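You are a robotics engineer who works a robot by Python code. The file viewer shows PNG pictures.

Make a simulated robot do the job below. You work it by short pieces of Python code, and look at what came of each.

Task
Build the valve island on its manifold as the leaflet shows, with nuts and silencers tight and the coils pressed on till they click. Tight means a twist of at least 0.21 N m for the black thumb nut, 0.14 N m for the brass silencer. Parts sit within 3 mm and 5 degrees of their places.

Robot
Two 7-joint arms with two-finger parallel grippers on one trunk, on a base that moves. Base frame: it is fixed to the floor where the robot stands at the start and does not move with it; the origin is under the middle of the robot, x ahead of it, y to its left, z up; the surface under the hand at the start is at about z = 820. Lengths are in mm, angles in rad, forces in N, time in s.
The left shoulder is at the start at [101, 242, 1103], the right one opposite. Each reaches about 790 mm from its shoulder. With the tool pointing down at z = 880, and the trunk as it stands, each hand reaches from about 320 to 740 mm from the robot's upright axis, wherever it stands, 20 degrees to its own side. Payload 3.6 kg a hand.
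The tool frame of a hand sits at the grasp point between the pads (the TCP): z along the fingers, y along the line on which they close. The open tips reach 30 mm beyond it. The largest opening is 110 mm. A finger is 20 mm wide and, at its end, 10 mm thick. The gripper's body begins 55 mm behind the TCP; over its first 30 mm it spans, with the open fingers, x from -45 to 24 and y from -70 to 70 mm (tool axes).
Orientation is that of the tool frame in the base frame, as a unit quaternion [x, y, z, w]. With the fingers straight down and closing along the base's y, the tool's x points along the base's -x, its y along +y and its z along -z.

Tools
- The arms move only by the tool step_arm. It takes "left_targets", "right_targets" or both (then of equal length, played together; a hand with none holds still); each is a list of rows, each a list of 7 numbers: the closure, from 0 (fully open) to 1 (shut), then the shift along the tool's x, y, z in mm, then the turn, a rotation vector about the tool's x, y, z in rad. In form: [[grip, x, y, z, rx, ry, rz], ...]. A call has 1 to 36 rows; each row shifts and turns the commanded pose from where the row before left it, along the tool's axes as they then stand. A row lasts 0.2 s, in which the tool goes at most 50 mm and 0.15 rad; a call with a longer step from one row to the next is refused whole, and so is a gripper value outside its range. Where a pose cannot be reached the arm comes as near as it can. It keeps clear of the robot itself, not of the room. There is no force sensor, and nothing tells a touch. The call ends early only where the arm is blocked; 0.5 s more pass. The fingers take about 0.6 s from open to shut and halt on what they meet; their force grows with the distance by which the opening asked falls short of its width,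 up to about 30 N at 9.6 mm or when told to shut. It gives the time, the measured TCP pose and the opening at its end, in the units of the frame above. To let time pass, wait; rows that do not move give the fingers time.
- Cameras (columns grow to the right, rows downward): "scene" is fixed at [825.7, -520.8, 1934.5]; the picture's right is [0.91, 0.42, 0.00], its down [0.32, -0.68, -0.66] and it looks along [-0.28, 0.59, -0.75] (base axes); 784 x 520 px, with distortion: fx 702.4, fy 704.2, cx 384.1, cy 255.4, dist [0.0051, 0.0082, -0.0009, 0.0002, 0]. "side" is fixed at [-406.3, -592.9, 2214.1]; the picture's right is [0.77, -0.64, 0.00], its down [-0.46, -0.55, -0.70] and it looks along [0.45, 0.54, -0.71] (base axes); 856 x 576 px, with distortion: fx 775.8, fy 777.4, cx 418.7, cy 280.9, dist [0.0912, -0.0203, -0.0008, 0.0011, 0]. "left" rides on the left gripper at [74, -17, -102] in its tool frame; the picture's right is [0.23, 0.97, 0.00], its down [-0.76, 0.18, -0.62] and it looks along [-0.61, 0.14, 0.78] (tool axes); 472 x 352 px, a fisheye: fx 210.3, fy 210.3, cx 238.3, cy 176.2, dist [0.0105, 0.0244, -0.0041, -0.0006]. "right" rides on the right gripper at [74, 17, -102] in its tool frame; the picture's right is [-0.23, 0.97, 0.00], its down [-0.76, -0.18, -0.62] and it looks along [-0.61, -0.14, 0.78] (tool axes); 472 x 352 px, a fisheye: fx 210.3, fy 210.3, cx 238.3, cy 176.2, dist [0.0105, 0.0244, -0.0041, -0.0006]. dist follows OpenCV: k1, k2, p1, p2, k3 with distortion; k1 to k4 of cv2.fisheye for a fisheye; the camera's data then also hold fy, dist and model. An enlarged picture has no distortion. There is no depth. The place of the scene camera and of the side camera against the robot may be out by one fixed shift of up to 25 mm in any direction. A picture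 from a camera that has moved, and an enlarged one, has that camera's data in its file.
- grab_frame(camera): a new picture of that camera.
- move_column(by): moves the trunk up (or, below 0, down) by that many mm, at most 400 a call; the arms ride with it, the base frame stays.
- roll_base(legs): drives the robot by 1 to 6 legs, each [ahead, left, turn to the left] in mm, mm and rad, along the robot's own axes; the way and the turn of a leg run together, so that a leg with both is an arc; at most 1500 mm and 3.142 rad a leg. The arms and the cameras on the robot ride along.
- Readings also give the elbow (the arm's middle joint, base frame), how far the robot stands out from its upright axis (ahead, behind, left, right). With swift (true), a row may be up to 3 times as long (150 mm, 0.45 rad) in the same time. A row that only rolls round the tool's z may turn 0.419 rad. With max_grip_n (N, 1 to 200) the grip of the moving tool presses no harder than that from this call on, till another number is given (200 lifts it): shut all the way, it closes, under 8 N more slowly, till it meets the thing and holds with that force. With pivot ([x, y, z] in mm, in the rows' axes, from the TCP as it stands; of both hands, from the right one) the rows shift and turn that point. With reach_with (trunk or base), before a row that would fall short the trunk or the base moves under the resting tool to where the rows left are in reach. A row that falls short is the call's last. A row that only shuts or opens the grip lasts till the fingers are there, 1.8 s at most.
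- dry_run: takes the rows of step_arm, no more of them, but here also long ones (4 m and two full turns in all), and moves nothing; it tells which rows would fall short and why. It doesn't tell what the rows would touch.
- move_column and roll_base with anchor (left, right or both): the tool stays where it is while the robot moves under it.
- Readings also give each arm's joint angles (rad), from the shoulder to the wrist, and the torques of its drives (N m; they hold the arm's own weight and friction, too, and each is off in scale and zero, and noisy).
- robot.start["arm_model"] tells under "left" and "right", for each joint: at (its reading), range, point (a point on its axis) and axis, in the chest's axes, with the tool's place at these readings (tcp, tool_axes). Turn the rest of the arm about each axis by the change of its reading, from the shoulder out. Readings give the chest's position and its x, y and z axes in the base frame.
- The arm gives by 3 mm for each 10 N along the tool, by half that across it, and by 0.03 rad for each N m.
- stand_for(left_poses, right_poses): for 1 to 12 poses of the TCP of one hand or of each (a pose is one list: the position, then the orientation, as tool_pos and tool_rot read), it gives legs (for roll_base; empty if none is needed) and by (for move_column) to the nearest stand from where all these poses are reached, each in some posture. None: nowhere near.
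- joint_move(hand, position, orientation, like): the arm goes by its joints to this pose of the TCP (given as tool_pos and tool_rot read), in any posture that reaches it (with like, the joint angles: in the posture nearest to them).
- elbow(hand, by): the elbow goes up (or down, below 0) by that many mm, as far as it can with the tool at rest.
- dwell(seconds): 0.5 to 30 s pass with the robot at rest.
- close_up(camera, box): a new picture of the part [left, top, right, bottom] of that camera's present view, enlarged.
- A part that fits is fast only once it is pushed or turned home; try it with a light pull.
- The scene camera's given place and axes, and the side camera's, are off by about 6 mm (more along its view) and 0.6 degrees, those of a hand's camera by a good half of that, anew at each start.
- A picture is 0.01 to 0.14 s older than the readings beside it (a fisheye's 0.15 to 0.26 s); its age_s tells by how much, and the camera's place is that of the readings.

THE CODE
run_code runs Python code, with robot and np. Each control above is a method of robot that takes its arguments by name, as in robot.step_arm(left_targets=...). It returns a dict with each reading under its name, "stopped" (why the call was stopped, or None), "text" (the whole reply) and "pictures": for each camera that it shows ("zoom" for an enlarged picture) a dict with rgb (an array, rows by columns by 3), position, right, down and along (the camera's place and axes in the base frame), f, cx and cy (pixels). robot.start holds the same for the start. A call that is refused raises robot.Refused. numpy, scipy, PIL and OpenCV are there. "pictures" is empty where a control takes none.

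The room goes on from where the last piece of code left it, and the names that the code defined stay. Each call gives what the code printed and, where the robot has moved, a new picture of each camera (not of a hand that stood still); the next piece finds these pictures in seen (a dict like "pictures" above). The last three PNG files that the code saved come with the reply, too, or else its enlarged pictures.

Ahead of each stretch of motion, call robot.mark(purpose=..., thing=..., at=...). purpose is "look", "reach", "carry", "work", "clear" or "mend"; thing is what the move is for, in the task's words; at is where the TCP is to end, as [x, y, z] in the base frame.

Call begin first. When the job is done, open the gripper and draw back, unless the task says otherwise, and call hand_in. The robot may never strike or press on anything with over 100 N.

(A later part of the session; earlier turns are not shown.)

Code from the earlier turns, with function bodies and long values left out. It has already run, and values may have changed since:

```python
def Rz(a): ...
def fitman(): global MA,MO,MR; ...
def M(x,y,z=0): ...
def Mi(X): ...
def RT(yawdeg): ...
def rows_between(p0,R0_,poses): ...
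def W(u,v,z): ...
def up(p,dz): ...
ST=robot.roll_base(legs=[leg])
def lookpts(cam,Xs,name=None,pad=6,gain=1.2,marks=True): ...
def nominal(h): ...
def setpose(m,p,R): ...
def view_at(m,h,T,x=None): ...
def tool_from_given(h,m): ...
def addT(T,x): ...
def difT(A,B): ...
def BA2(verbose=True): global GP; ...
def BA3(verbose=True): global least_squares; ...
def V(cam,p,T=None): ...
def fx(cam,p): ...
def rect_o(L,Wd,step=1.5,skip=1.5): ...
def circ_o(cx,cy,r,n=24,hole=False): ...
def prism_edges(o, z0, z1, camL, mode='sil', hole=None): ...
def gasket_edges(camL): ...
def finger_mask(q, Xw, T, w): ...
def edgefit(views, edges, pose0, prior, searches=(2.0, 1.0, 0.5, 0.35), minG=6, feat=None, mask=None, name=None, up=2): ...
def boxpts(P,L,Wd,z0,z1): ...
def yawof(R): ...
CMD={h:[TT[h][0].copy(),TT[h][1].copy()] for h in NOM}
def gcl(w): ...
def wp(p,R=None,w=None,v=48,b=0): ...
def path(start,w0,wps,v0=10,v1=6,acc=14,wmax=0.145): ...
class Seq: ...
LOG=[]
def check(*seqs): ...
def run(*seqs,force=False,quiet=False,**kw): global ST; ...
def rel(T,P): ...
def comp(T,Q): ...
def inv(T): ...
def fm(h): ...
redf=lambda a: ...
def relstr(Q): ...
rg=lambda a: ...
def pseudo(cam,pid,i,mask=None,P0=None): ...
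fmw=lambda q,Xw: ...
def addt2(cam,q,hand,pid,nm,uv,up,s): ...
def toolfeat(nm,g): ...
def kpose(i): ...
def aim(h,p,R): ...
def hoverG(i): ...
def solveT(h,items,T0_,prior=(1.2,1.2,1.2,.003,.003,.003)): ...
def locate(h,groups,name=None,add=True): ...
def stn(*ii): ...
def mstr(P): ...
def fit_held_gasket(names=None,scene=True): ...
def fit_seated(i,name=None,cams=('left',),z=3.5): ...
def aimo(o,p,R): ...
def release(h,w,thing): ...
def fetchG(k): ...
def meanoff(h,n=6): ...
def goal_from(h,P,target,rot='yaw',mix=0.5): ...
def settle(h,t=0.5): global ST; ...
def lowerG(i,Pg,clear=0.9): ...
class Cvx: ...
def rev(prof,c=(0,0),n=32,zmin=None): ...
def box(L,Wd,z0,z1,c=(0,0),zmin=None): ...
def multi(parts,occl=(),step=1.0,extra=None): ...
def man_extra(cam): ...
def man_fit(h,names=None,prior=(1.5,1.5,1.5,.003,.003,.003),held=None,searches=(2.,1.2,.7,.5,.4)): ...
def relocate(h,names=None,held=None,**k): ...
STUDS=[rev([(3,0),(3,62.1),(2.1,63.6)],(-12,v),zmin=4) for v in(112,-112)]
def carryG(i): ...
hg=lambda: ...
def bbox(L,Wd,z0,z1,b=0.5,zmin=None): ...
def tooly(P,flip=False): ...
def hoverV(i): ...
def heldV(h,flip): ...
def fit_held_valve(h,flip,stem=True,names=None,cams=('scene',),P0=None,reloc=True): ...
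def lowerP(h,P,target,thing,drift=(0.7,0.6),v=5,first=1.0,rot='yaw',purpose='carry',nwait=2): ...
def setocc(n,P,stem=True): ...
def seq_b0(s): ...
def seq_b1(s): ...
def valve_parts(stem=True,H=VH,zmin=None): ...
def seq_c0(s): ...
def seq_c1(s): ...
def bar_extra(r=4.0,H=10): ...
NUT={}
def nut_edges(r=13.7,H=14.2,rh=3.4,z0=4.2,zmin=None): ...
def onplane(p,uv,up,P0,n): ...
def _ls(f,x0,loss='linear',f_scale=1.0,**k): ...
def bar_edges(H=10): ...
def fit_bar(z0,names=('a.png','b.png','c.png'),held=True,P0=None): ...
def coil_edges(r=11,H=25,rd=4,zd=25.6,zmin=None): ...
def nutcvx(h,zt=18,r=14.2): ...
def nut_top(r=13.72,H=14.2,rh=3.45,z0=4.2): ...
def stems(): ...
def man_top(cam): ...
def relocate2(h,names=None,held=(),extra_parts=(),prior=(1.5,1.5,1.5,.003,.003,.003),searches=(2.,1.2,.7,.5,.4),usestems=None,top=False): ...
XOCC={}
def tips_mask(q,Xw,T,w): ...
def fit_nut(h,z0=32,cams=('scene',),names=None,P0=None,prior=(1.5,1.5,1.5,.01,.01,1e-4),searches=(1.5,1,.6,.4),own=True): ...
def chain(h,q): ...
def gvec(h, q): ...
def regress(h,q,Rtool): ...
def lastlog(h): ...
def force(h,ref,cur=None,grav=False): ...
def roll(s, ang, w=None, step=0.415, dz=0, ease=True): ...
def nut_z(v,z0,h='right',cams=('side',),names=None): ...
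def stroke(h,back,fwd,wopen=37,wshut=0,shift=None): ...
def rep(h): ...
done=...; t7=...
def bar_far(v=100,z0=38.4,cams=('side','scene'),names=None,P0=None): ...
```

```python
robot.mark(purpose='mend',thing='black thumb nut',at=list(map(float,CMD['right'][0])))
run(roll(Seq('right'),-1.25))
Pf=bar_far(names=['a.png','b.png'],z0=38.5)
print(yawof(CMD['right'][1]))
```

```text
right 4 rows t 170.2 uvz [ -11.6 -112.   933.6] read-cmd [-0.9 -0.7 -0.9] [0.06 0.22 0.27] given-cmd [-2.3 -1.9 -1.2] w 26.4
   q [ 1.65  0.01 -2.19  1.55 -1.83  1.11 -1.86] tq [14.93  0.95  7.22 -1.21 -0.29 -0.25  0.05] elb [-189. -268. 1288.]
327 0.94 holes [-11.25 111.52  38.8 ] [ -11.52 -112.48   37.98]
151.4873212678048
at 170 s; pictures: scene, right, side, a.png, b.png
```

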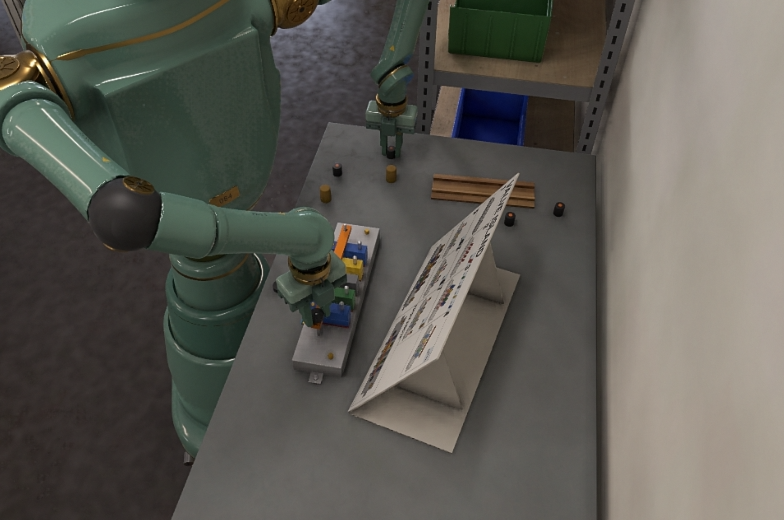

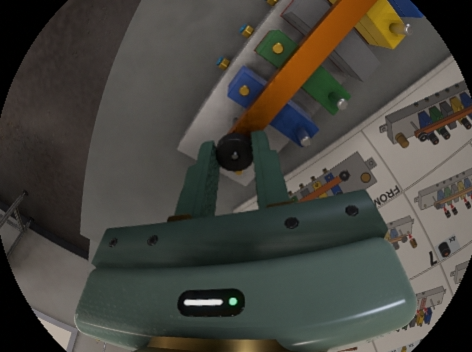

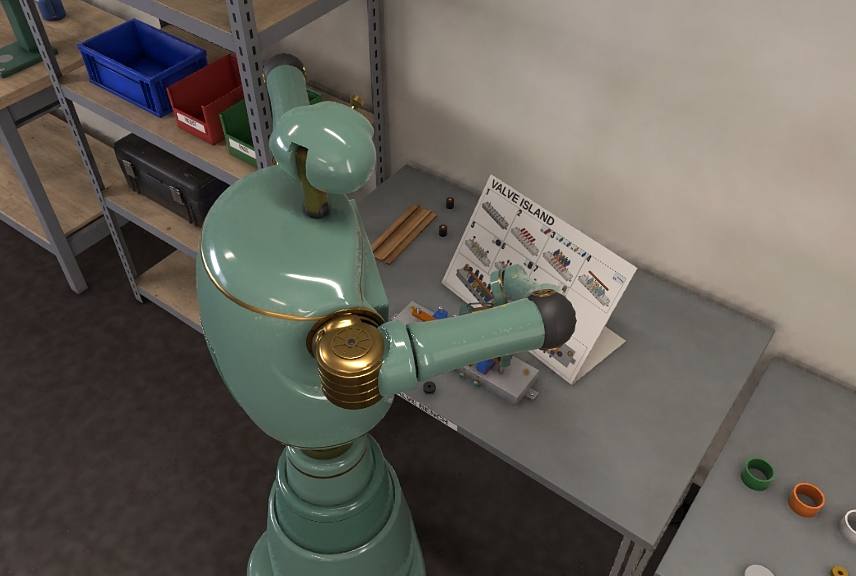

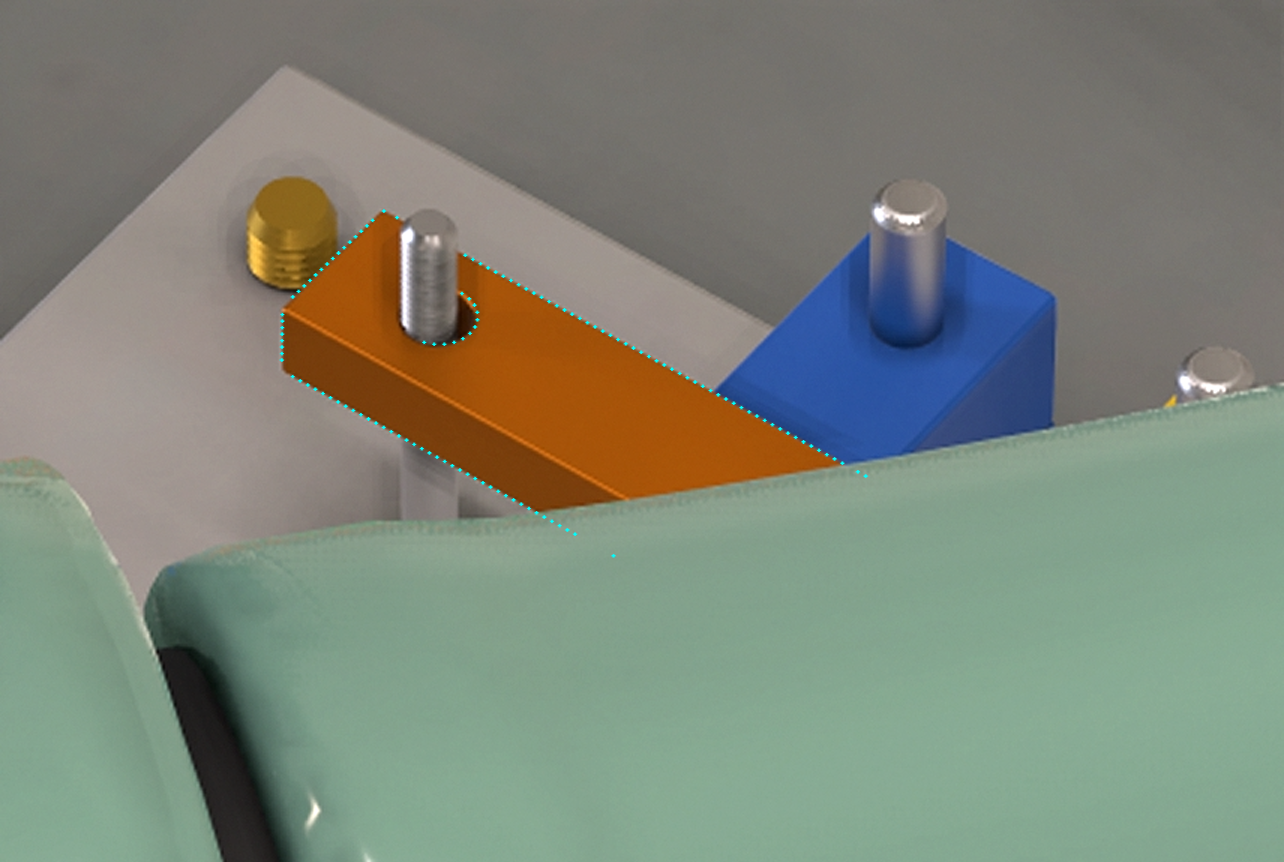

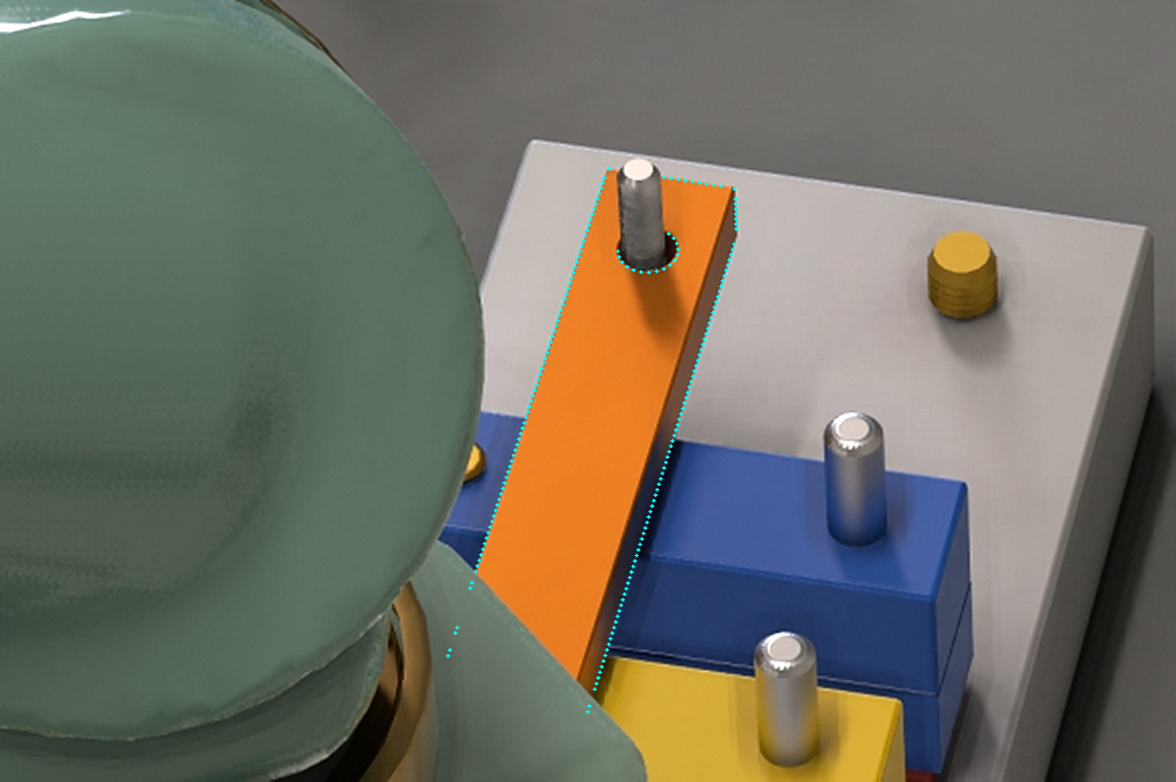

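```python
n0=NUT['N0'][0];g=np.r_[n0[:2],852.9]
p,R=CMD['right']
hv=W(-12,112,952)
def tryrows(h,poses):
    r=robot.dry_run(**{h+'_targets':rows_between(*CMD[h],[(0,np.array(a,float),RT(b) if np.isscalar(b) else b) for a,b in poses])});return r['text'][:260]
for y in(-60,-80,-100,-130):
    print(y,tryrows('right',[(up(p,30),R),(W(-75,-70,955),-28+(y+28)*.4),(up(g,55),y),(g,y),(up(g,50),y),(W(-70,40,960),y*.7),(up(hv,10),y*.3),(hv,10)]))
```

```text
-60 every row is in reach
-80 every row is in reach
-100 every row is in reach
-130 every row is in reach
at 170 s; pictures: scene, side
```

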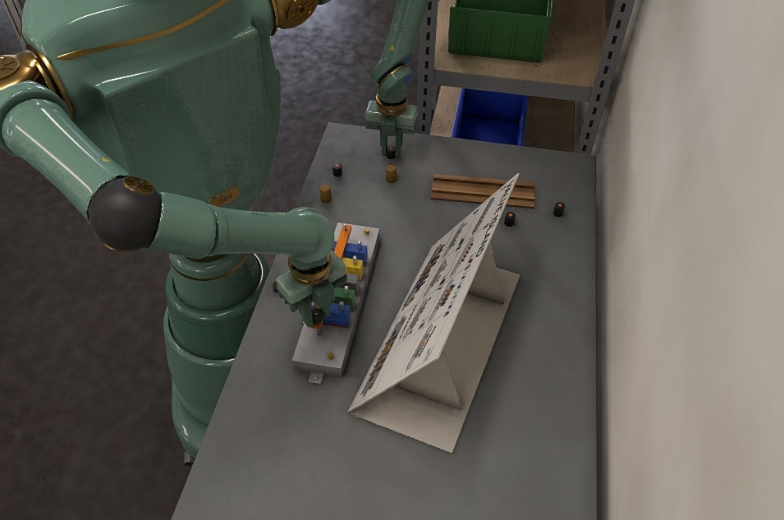

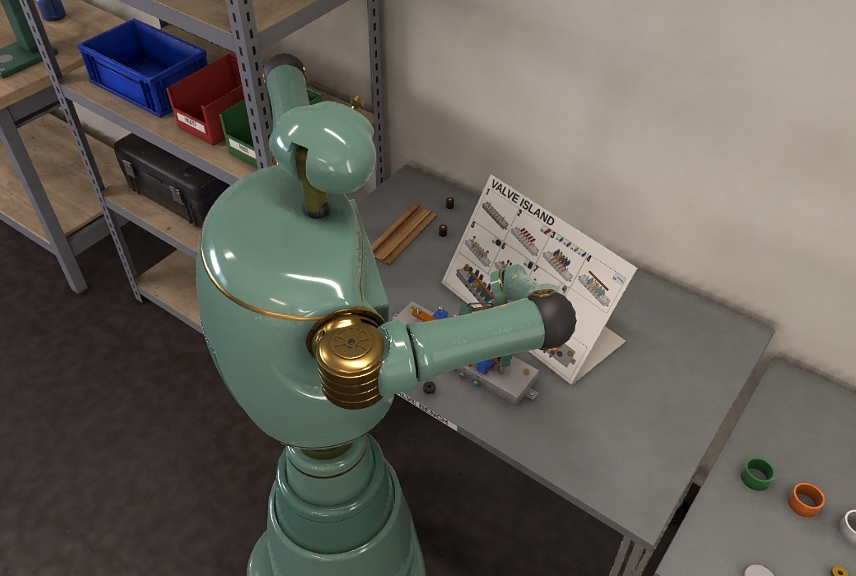

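```python
release('right',42,'black thumb nut')
g=np.r_[n0[:2],852.9]+MR@[.5,-.2,0]
s=Seq('right').go(wp(up(p,28),R,v=22,b=12),wp(W(-70,-65,958),-45,w=44,v=40,b=30),wp(up(g,55),-72,w=44,v=36,b=28),wp(g,-72,v=14),v0=8,v1=4).grip(0)
for a in s.L: print((Mi(a[1])+[0,0,MO[2]]).round(0),round(a[0]),round(yawof(a[2])-180))
robot.mark(purpose='reach',thing='black thumb nut',at=list(map(float,g)))
run(s)
```

```text
[ -12. -112.  947.] 42 -29
[ -21. -105.  961.] 42 -31
[-45. -85. 960.] 43 -38
[-69. -64. 954.] 44 -46
[-86. -45. 943.] 44 -53
[-101.  -26.  928.] 44 -61
[-115.  -10.  914.] 44 -68
[-120.   -3.  901.] 44 -71
[-122.   -1.  888.] 44 -72
[-123.   -0.  875.] 44 -72
[-123.   -0.  862.] 44 -72
[-123.   -0.  853.] 44 -72
[-123.   -0.  853.] 0 -72
right 13 rows t 174.0 uvz [-122.7   -0.1  852.9] read-cmd [-0.  -1.2  0.1] [0.16 0.03 0.07] given-cmd [-1.1 -1.1  0.4] w 25.9
   q [ 1.38 -0.11 -2.26  1.77 -2.34  1.18 -0.54] tq [10.97 -1.97  5.81  1.65 -0.03 -0.02 -0.05] elb [-185. -230. 1209.]
at 174 s; pictures: scene, right, side
```

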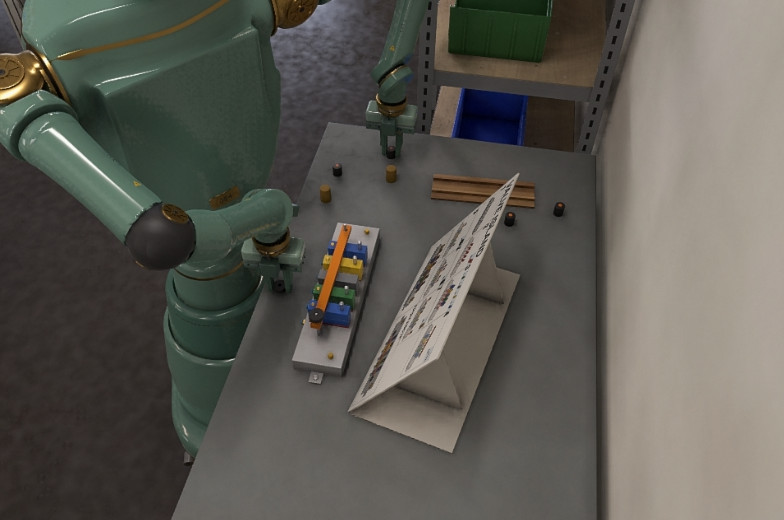

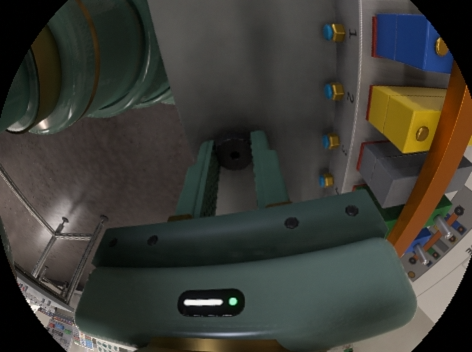

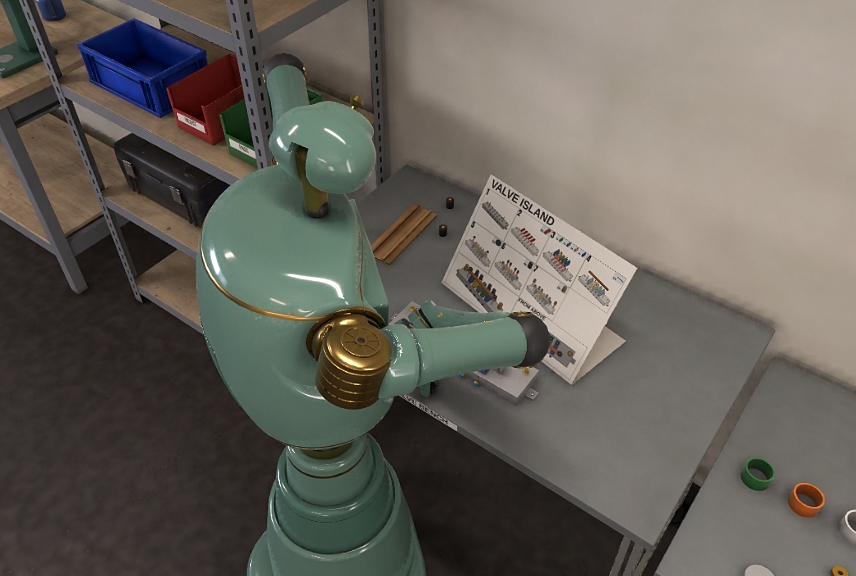

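```python
Pn=fit_nut('right',names=['a.png','b.png'])
p,R=CMD['right'];hv=W(-12,112,952.3)+MR@[.3,-.2,0]
s=Seq('right').go(wp(up(p,55),-66,v=30,b=28),wp(W(-72,55,962),-35,v=40,b=30),wp(up(hv,9),-2,v=22,b=7),wp(hv,-2,v=5),v0=6,v1=3).wait(2)
for a in s.L: print((Mi(a[1])+[0,0,MO[2]]).round(0),round(a[0]),round(yawof(a[2])-180))
robot.mark(purpose='carry',thing='black thumb nut',at=list(map(float,hv)))
run(s);REF=lastlog('right')
XOCC['nut1']=rev([(14,48),(14,63.7)],c=(-12,-112))
relocate2('right',['x.png','y.png','z.png'],held=[nutcvx('right')])
Pn=fit_nut('right',names=['a.png','b.png'])
```

```text
163 0.57 [0.045 0.037 0.022] nut base [-123.45   -0.75  -31.54] axis [-0.018 -0.019  1.   ] in tool [ 0.3  -0.06 33.35]
[-123.   -0.  864.] 0 -71
[-122.    0.  888.] 0 -68
[-115.    8.  914.] 0 -62
[-103.   22.  929.] 0 -54
[-90.  35. 943.] 0 -46
[-77.  49. 954.] 0 -38
[-63.  63. 960.] 0 -30
[-49.  76. 962.] 0 -23
[-35.  90. 962.] 0 -15
[-22. 102. 961.] 0 -8
[-14. 110. 961.] 0 -3
[-12. 112. 957.] 0 -2
[-12. 112. 952.] 0 -2
[-12. 112. 952.] 0 -2
[-12. 112. 952.] 0 -2
right 15 rows t 177.1 uvz [-11.7 111.8 952.3] read-cmd [-0.1 -1.   0.7] [ 0.12  0.23 -0.18] given-cmd [-0.4  0.6 -0.6] w 25.9
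   q [ 1.29 -0.41 -1.84  1.34 -2.34  1.65 -2.21] tq [10.15 -3.64  6.76  1.61  0.01 -0.06  0.03] elb [-150. -136. 1206.]
relocate right 402 0.82 [0.02  0.01  0.037] true-cmd uvz [ 2.2   0.05 -2.13] deg [-0.21  0.48 -0.41]
145 0.63 [0.044 0.051 0.032] nut base [-11.29 112.64  67.48] axis [ 0.027 -0.005  1.   ] in tool [ 1.72  0.45 31.41]
at 177 s; pictures: scene, right, side, z.png, a.png, b.png
```

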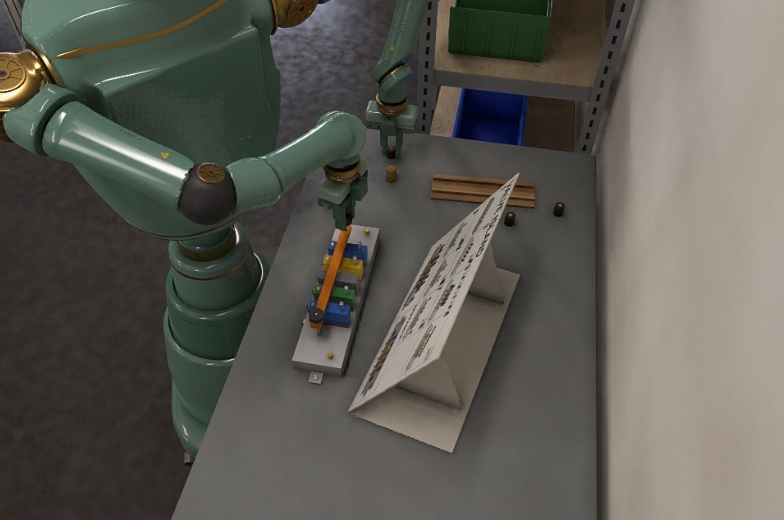

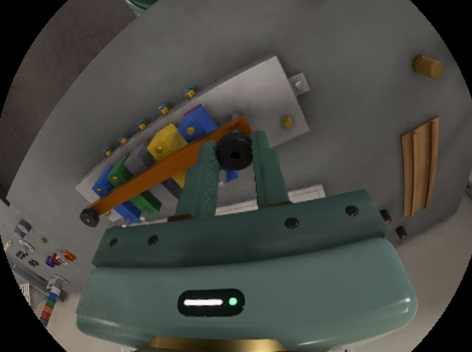

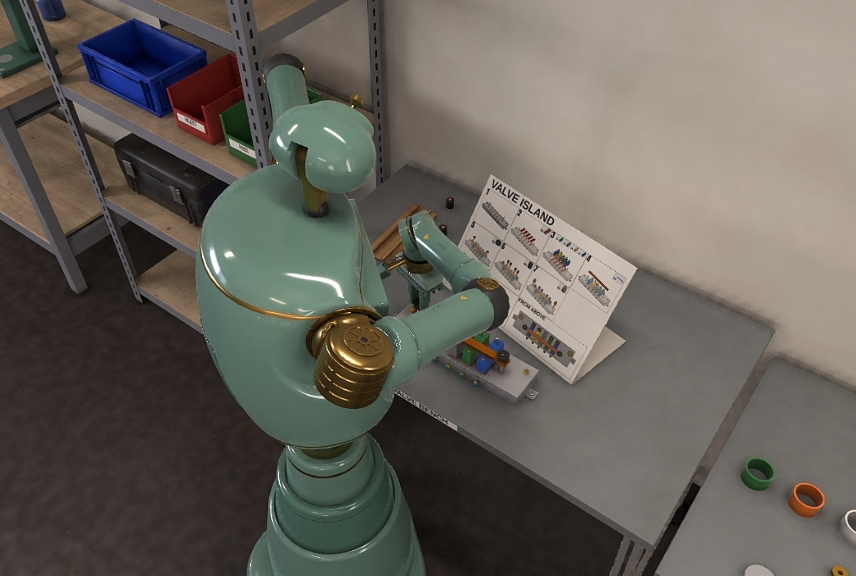

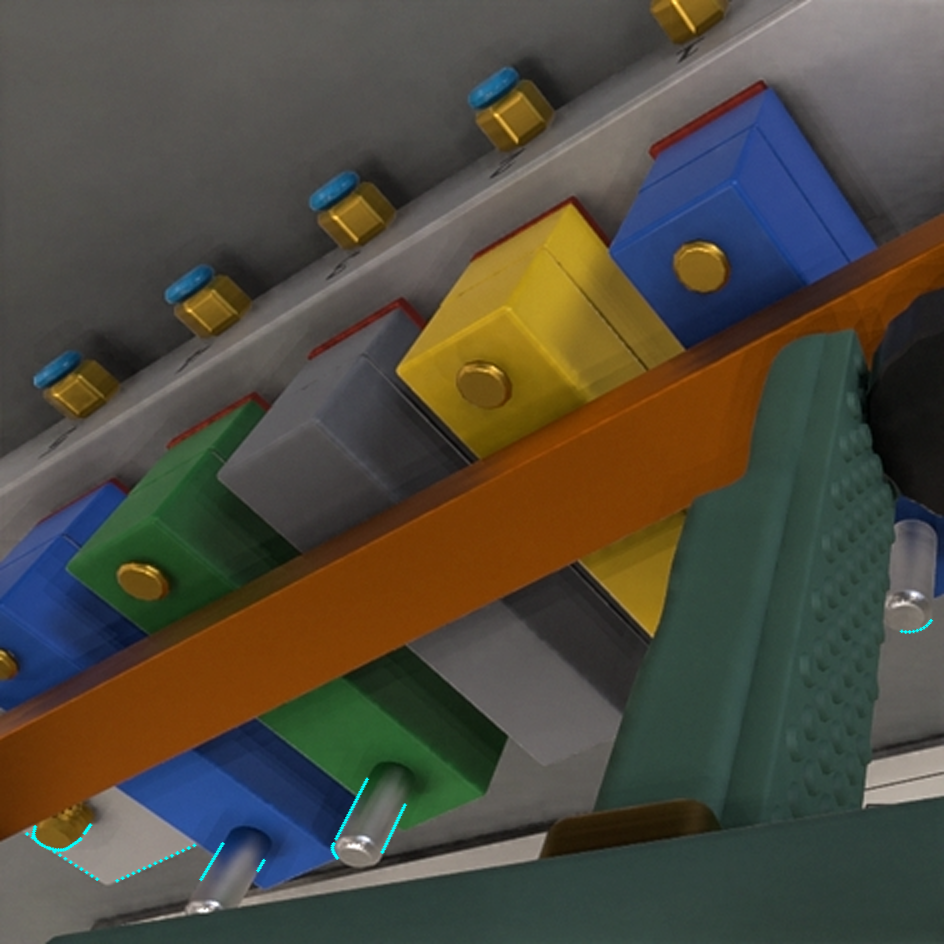

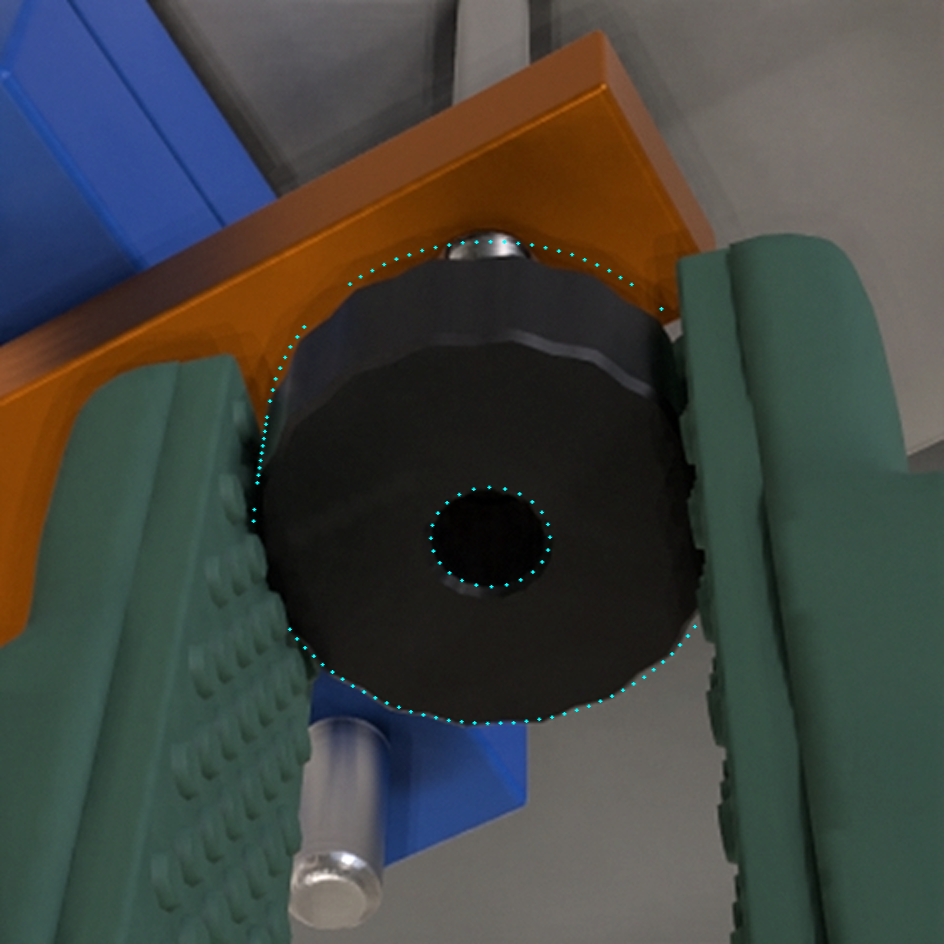

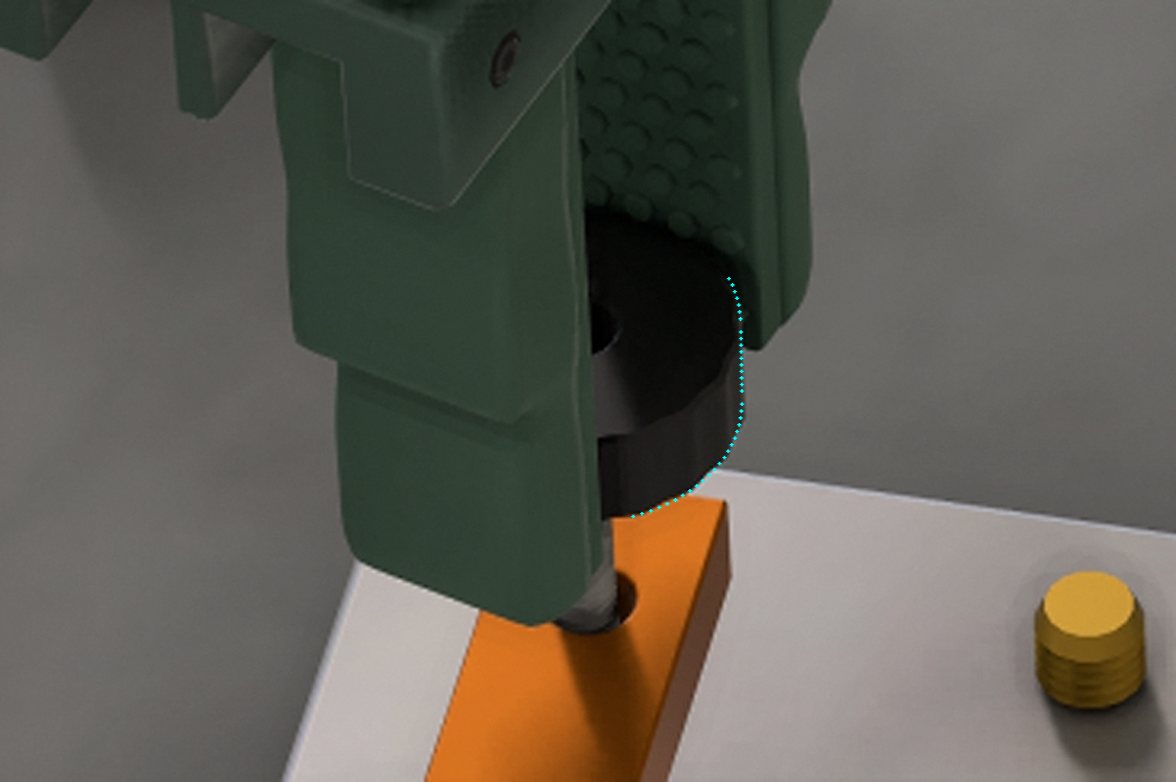

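```python
p,R=CMD['right'];p1=p+MR@[-.7,-.3,0]
robot.mark(purpose='carry',thing='black thumb nut',at=list(map(float,np.r_[p1[:2],934.3])))
run(Seq('right').go(wp(up(p1,-1.5),R,v=3,b=1),wp(up(p1,-9),R,v=4),v0=3,v1=3));f=force('right',REF)
if f[2]<4:
    run(Seq('right').go(wp(np.r_[p1[:2],934.3],R,v=4),v0=3,v1=2).wait(1));f=force('right',REF)
nut_z(112,53,cams=('scene',),names=['a.png'])
Xs=boxpts((M(-12,112,60),MR),36,36,-8,10);q=lookpts('right',Xs,'b.png',pad=1,gain=2.5,marks=False)
print(ST["right joints allow a turn about the tool's z of"])
```

```text
right 3 rows t 178.1 uvz [-12.4 111.5 943.3] read-cmd [ 1.3 -0.2 -0.6] [0.23 0.11 0.05] given-cmd [-0.9 -1.7 -1. ] w 25.9
   q [ 1.27 -0.41 -1.86  1.33 -2.35  1.63 -2.22] tq [10.38 -4.67  6.62  1.51 -0.11  0.05  0.02] elb [-151. -133. 1200.]
force on tool uvz [-0.3 -1.3 -0.3] moment [ 0.41 -0.02 -0.01] dtq [ 0.23 -1.03 -0.14 -0.1  -0.12  0.11 -0.01]
right 4 rows t 179.0 uvz [-12.4 111.5 934.3] read-cmd [0.4 0.3 3.6] [ 0.23 -0.12  0.28] given-cmd [-1.5  0.2  3.2] w 25.9
   q [ 1.26 -0.41 -1.86  1.31 -2.35  1.62 -2.22] tq [ 7.56 -3.24  3.27  1.13  0.32  0.15 -0.03] elb [-153. -132. 1197.]
force on tool uvz [ 1.2 -1.5 11. ] moment [ 0.29 -0.09 -0.06] dtq [-2.59  0.4  -3.49 -0.48  0.31  0.21 -0.06]
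45 0.6 nut base [-11.9  112.03  53.5 ]
[5.411, -0.698]
at 179 s; pictures: scene, right, side, a.png, b.png
```

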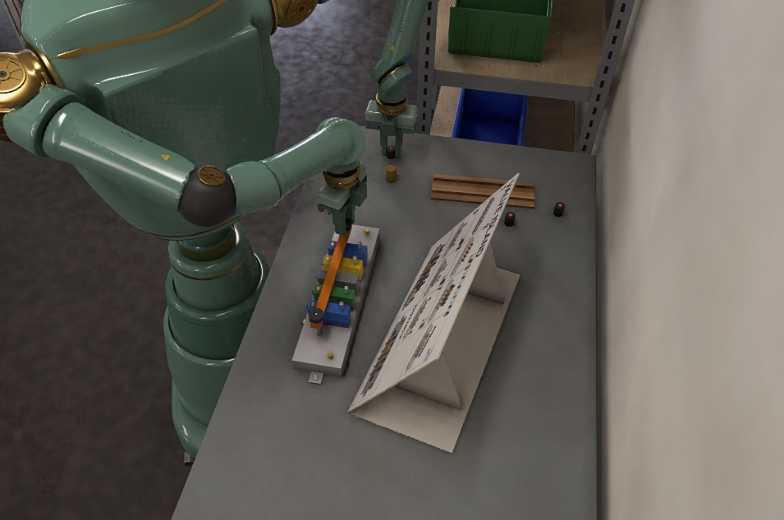

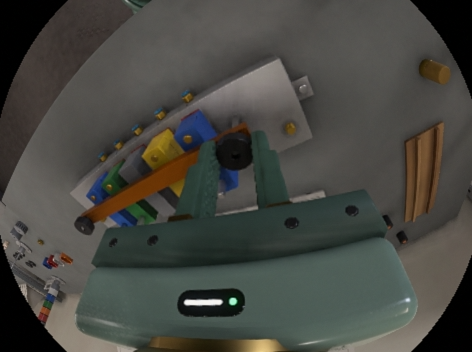

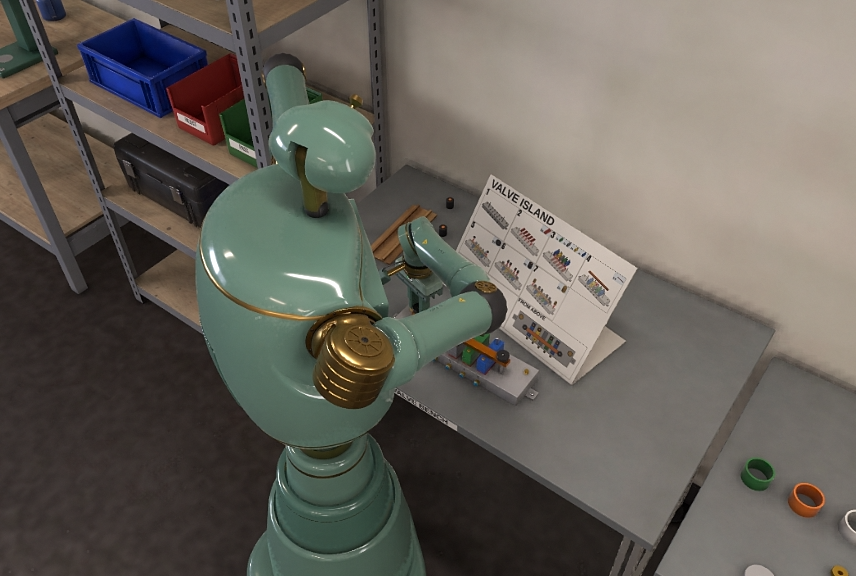

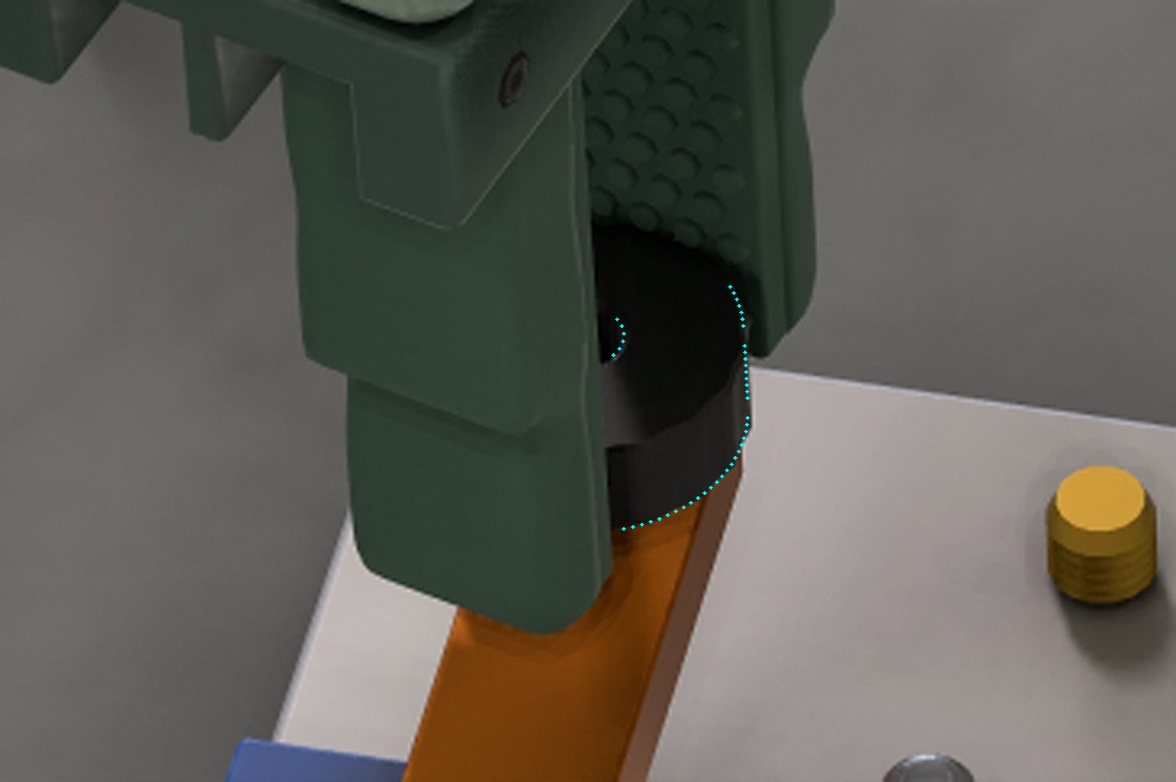

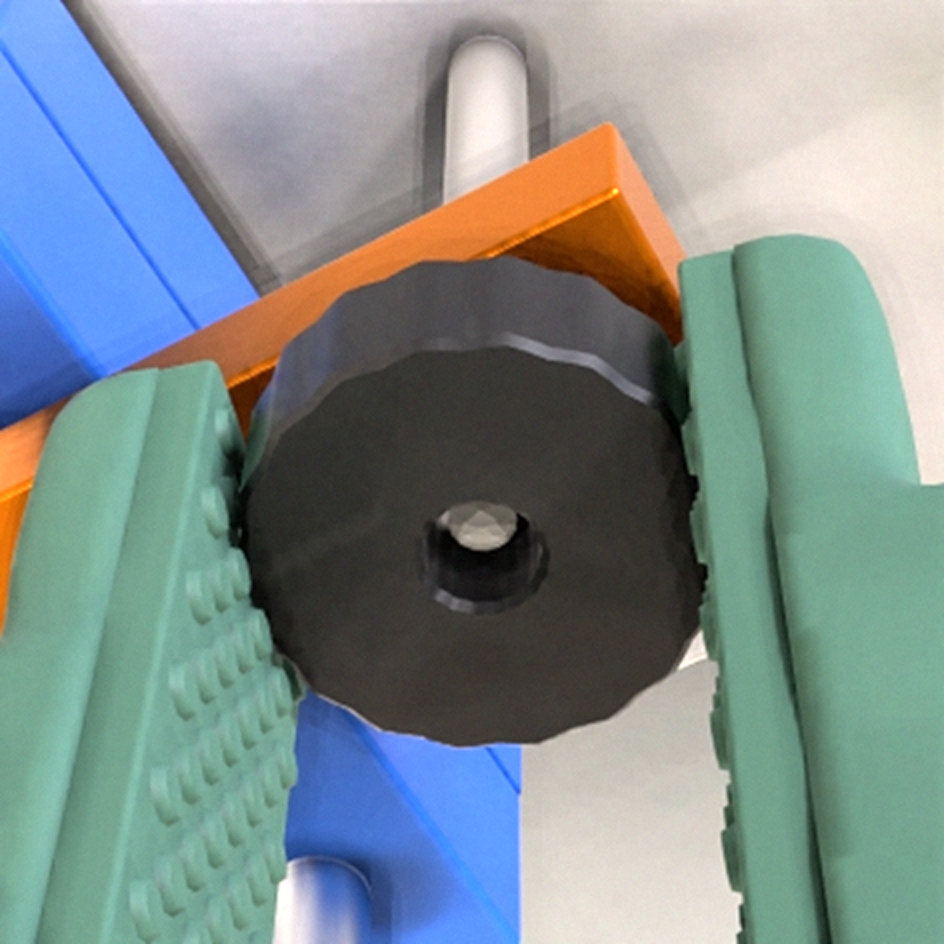

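```python
robot.mark(purpose='work',thing='black thumb nut',at=list(map(float,CMD['right'][0])))
run(roll(Seq('right'),5.1));print(ST["right joints allow a turn about the tool's z of"]);TURN=5.1
for a in(5.9,5.8,5.6,5.4):
    s=stroke('right',a,a,wshut=21,shift=MR@[-.3,.2,-.5]);n,txt=check(s);print(a,n,txt)
    if txt.startswith('every'): break
run(s);TURN+=a
nut_z(112,51.7,cams=('scene',),names=['a.png']);nut_z(112,51.7,cams=('side',),names=['b.png'])
```

```text
right 14 rows t 182.2 uvz [-12.4 111.5 934.3] read-cmd [-0.2  0.1  3.4] [ 0.   -0.    0.29] given-cmd [-1.3 -0.   2.7] w 25.9
   q [ 1.06 -0.37 -1.68  1.31 -2.7   1.87  2.69] tq [ 7.79 -4.2   3.69  1.7  -0.11  0.36 -0.01] elb [-173. -128. 1149.]
[0.349, -5.76]
5.9 32 every row is in reach
right 32 rows t 189.8 uvz [-12.7 111.7 933.8] read-cmd [-0.8 -0.2 -1.5] [ 0.06 -0.1   0.13] given-cmd [-1.2 -0.5 -0.9] w 26.8
   q [ 1.05 -0.37 -1.69  1.31 -2.71  1.86  2.7 ] tq [ 8.91 -8.23  6.17  3.65  0.49  0.34  0.06] elb [-176. -126. 1149.]
49 0.63 nut base [-11.98 112.01  51.95]
87 0.63 nut base [-11.98 111.98  51.38]
at 190 s; pictures: scene, right, side, a.png, b.png
```

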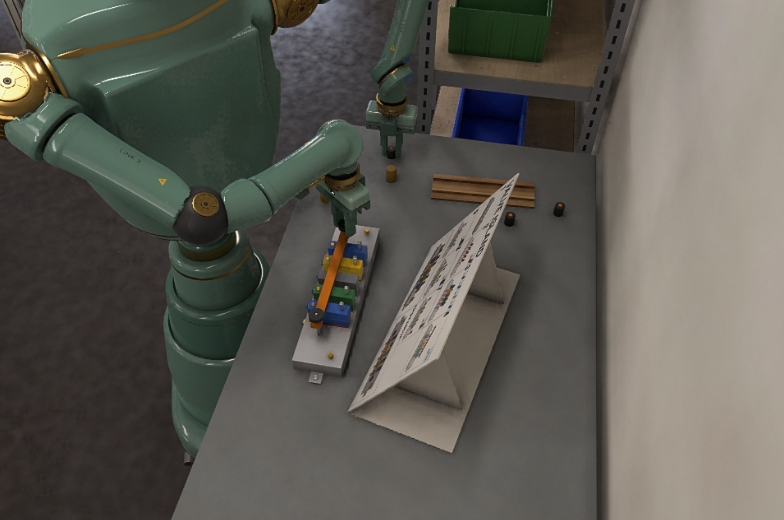

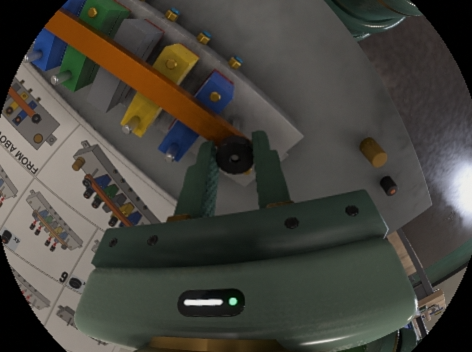

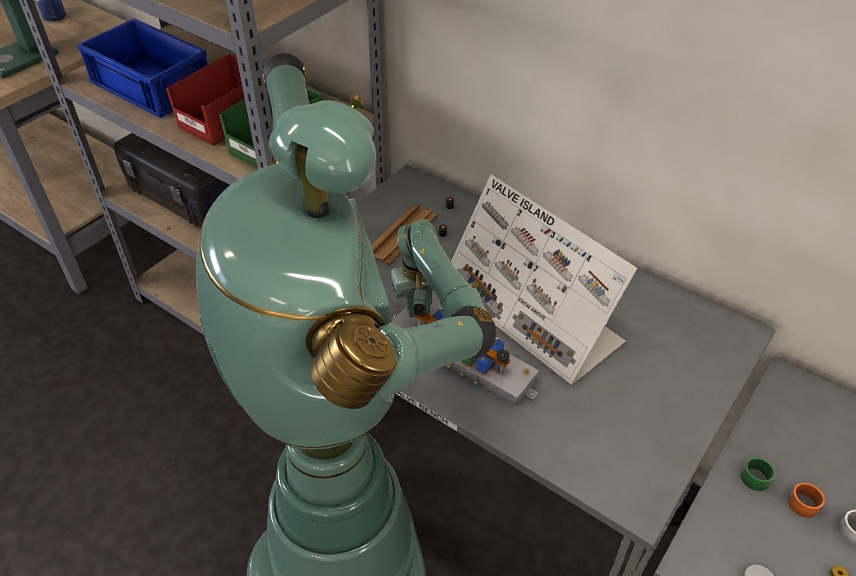

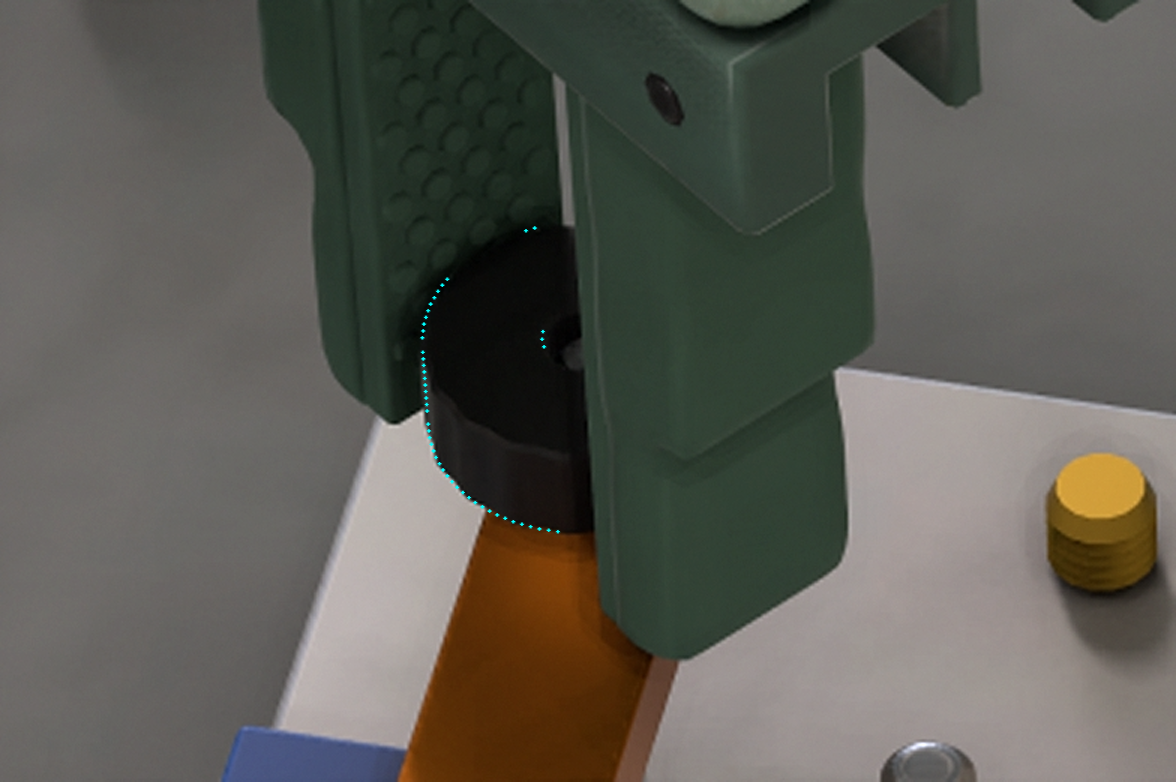

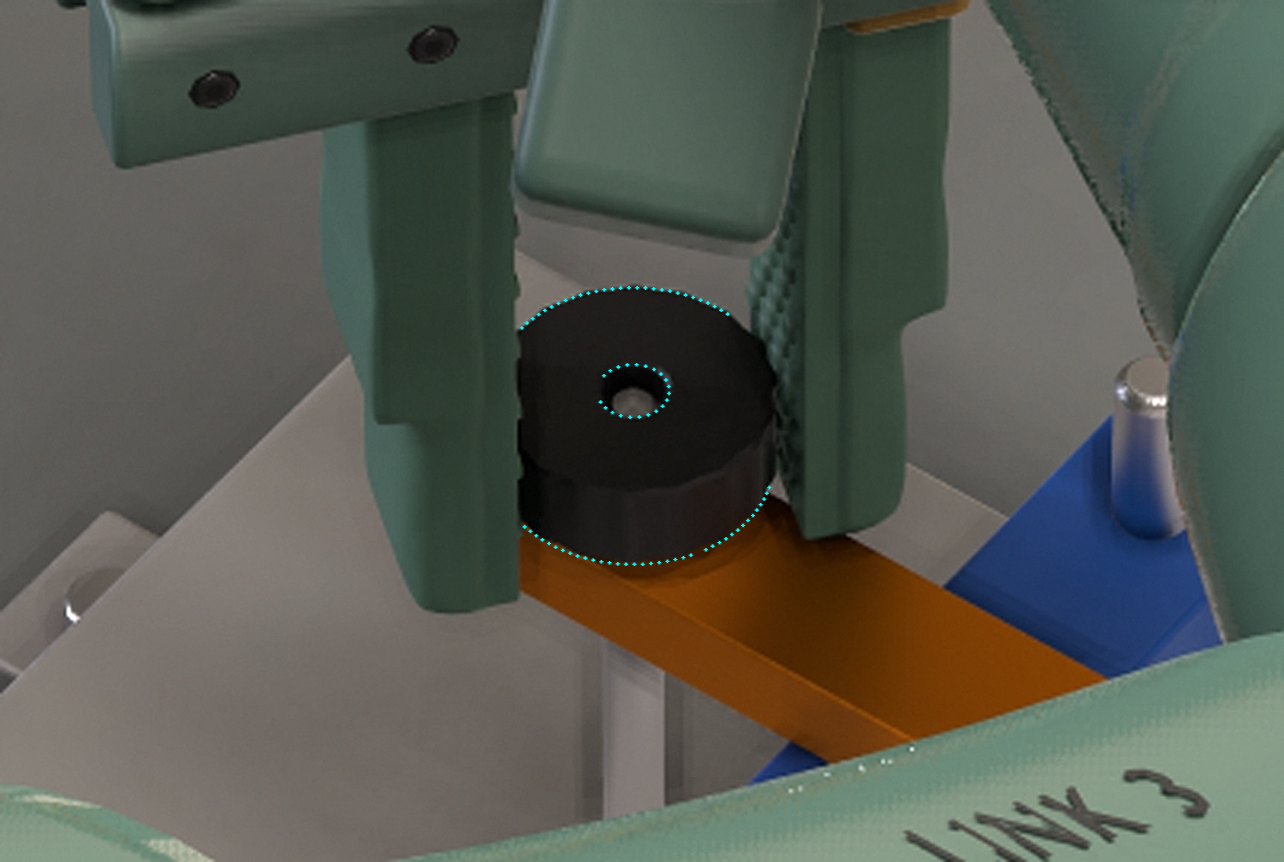

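```python
Lr=[l for l in LOG if l['h']=='right']
f=force('right',Lr[-2]);print(CMD['right'][1][:,1]@MR,CMD['right'][1][:,0]@MR)
# refit gravity model with robust weights, then absolute estimate
def fitgm(h,use=None):
    L_=[l for l in LOG if l['h']==h];Ys=[regress(h,l['q'],l['read'][1])[0] for l in L_];tq=np.array([l['tq'] for l in L_])
    X=np.concatenate([np.c_[Y,np.eye(7)] for Y in Ys]);y=tq.ravel();sg=np.tile([.2,.2,.15,.15,.06,.06,.04],len(L_));w=1/sg**2
    if use is not None: w=w*np.repeat([1 if use(i,l) else 0 for i,l in enumerate(L_)],7)
    w0=w.copy()
    for it in range(10):
        b=np.linalg.solve((X*w[:,None]).T@X+1e-1*np.eye(35),(X*w[:,None]).T@y);r=y-X@b;w=w0/(1+(r/sg/1.5)**2)
    return b,r.reshape(-1,7)
b,r=fitgm('right');print(r.round(2))
```

```text
force on tool uvz [ 0.4 -3.5 -9.1] moment [ 0.02 -0.19  0.07] dtq [ 1.12 -4.03  2.48  1.95  0.6  -0.02  0.07]
[-0.78946813  0.61379155  0.        ] [-0.61379155 -0.78946813  0.        ]
[[ 0.07 -0.28 -0.02 -0.45  0.07  0.    0.02]
 [-0.06 -0.66 -0.03  0.07  0.07 -0.   -0.08]
 [ 0.78  0.04  0.32  0.61  0.14  0.27 -0.04]
 [-1.28  0.44 -1.57  0.   -0.   -0.14 -0.03]
 [-0.03  0.07 -0.02  0.68  0.07  0.17  0.02]
 [ 0.17  0.58 -0.13  0.54 -0.02 -0.03  0.02]
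 [ 0.04 -0.13 -0.09  0.44  0.05 -0.   -0.03]
 [-0.68 -0.23 -0.06  0.11  0.09 -0.   -0.01]
 [-0.56 -0.33  0.08  0.03 -0.   -0.09  0.03]
 [-0.49 -0.16  0.22 -0.2  -0.06 -0.15 -0.03]
 [-3.6  -0.21 -2.28  0.03 -0.14 -0.38  0.03]
 [-2.53 -0.77 -0.81 -0.47 -0.21 -0.72  0.05]
 [ 1.    0.14  1.49  0.09 -0.19 -0.04 -0.  ]
 [ 1.74  1.34  1.36 -0.19 -0.55  0.04  0.04]
 [-0.08  1.64 -0.   -0.8  -0.21  0.36 -0.02]
 [ 1.67  0.6   1.75 -0.64 -0.29 -0.07 -0.04]
 [ 0.85  0.    0.76 -0.7  -0.36  0.05  0.06]
 [ 0.56  0.34  1.21 -0.26 -0.07  0.01  0.01]
 [ 0.77  0.11  1.65  0.65 -0.23 -0.09  0.04]
 [ 0.47  0.26  0.56 -1.01 -0.36  0.11 -0.04]
 [-0.07  0.53  1.02 -0.16 -0.22 -0.26  0.05]
 [-0.98 -0.46 -0.14 -0.09  0.05  0.05 -0.03]
 [ 0.17 -0.62 -0.01  0.36  0.01  0.12 -0.05]
 [-0.21 -0.06  0.    0.61  0.09 -0.08  0.03]
 [ 0.12 -0.91 -0.07  0.49 -0.03  0.03  0.02]
 [-2.61  0.63 -3.38  0.1   0.39  0.12 -0.03]
 [-1.73  1.55 -2.55 -0.18  0.14  0.42 -0.01]
 [-0.44 -2.32 -0.02  1.73  0.73  0.4   0.06]]
at 190 s; pictures: none, as the robot has not moved
```

```python
robot.mark(purpose='work',thing='black thumb nut',at=list(map(float,CMD['right'][0])))
run(stroke('right',5.9,5.9,wshut=21,shift=MR@[0,-.3,.3]));TURN+=5.9
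run(stroke('right',5.9,5.9,wshut=21));TURN+=5.9;print(TURN)
nut_z(112,49.5,cams=('side',),names=['b.png'])
```

```text
right 32 rows t 197.5 uvz [-12.7 111.4 934.1] read-cmd [-1.1 -0.2 -1.7] [-0.29 -0.19 -0.19] given-cmd [-1.1 -1.2 -1.8] w 26.5
   q [ 1.06 -0.37 -1.69  1.31 -2.71  1.86  2.7 ] tq [ 8.98 -8.41  6.35  3.48  0.32  0.14 -0.08] elb [-176. -128. 1149.]
right 32 rows t 205.3 uvz [-12.7 111.4 934.1] read-cmd [-0.8  0.3 -1.4] [ 0.06 -0.1  -0.03] given-cmd [-1.3  0.6 -0.3] w 26.2
   q [ 1.06 -0.37 -1.69  1.31 -2.71  1.86  2.7 ] tq [10.19 -7.01  5.98  3.5   0.06  0.44  0.03] elb [-178. -127. 1147.]
22.799999999999997
84 0.57 nut base [-11.97 111.97  49.59]
at 205 s; pictures: scene, side, b.png
```

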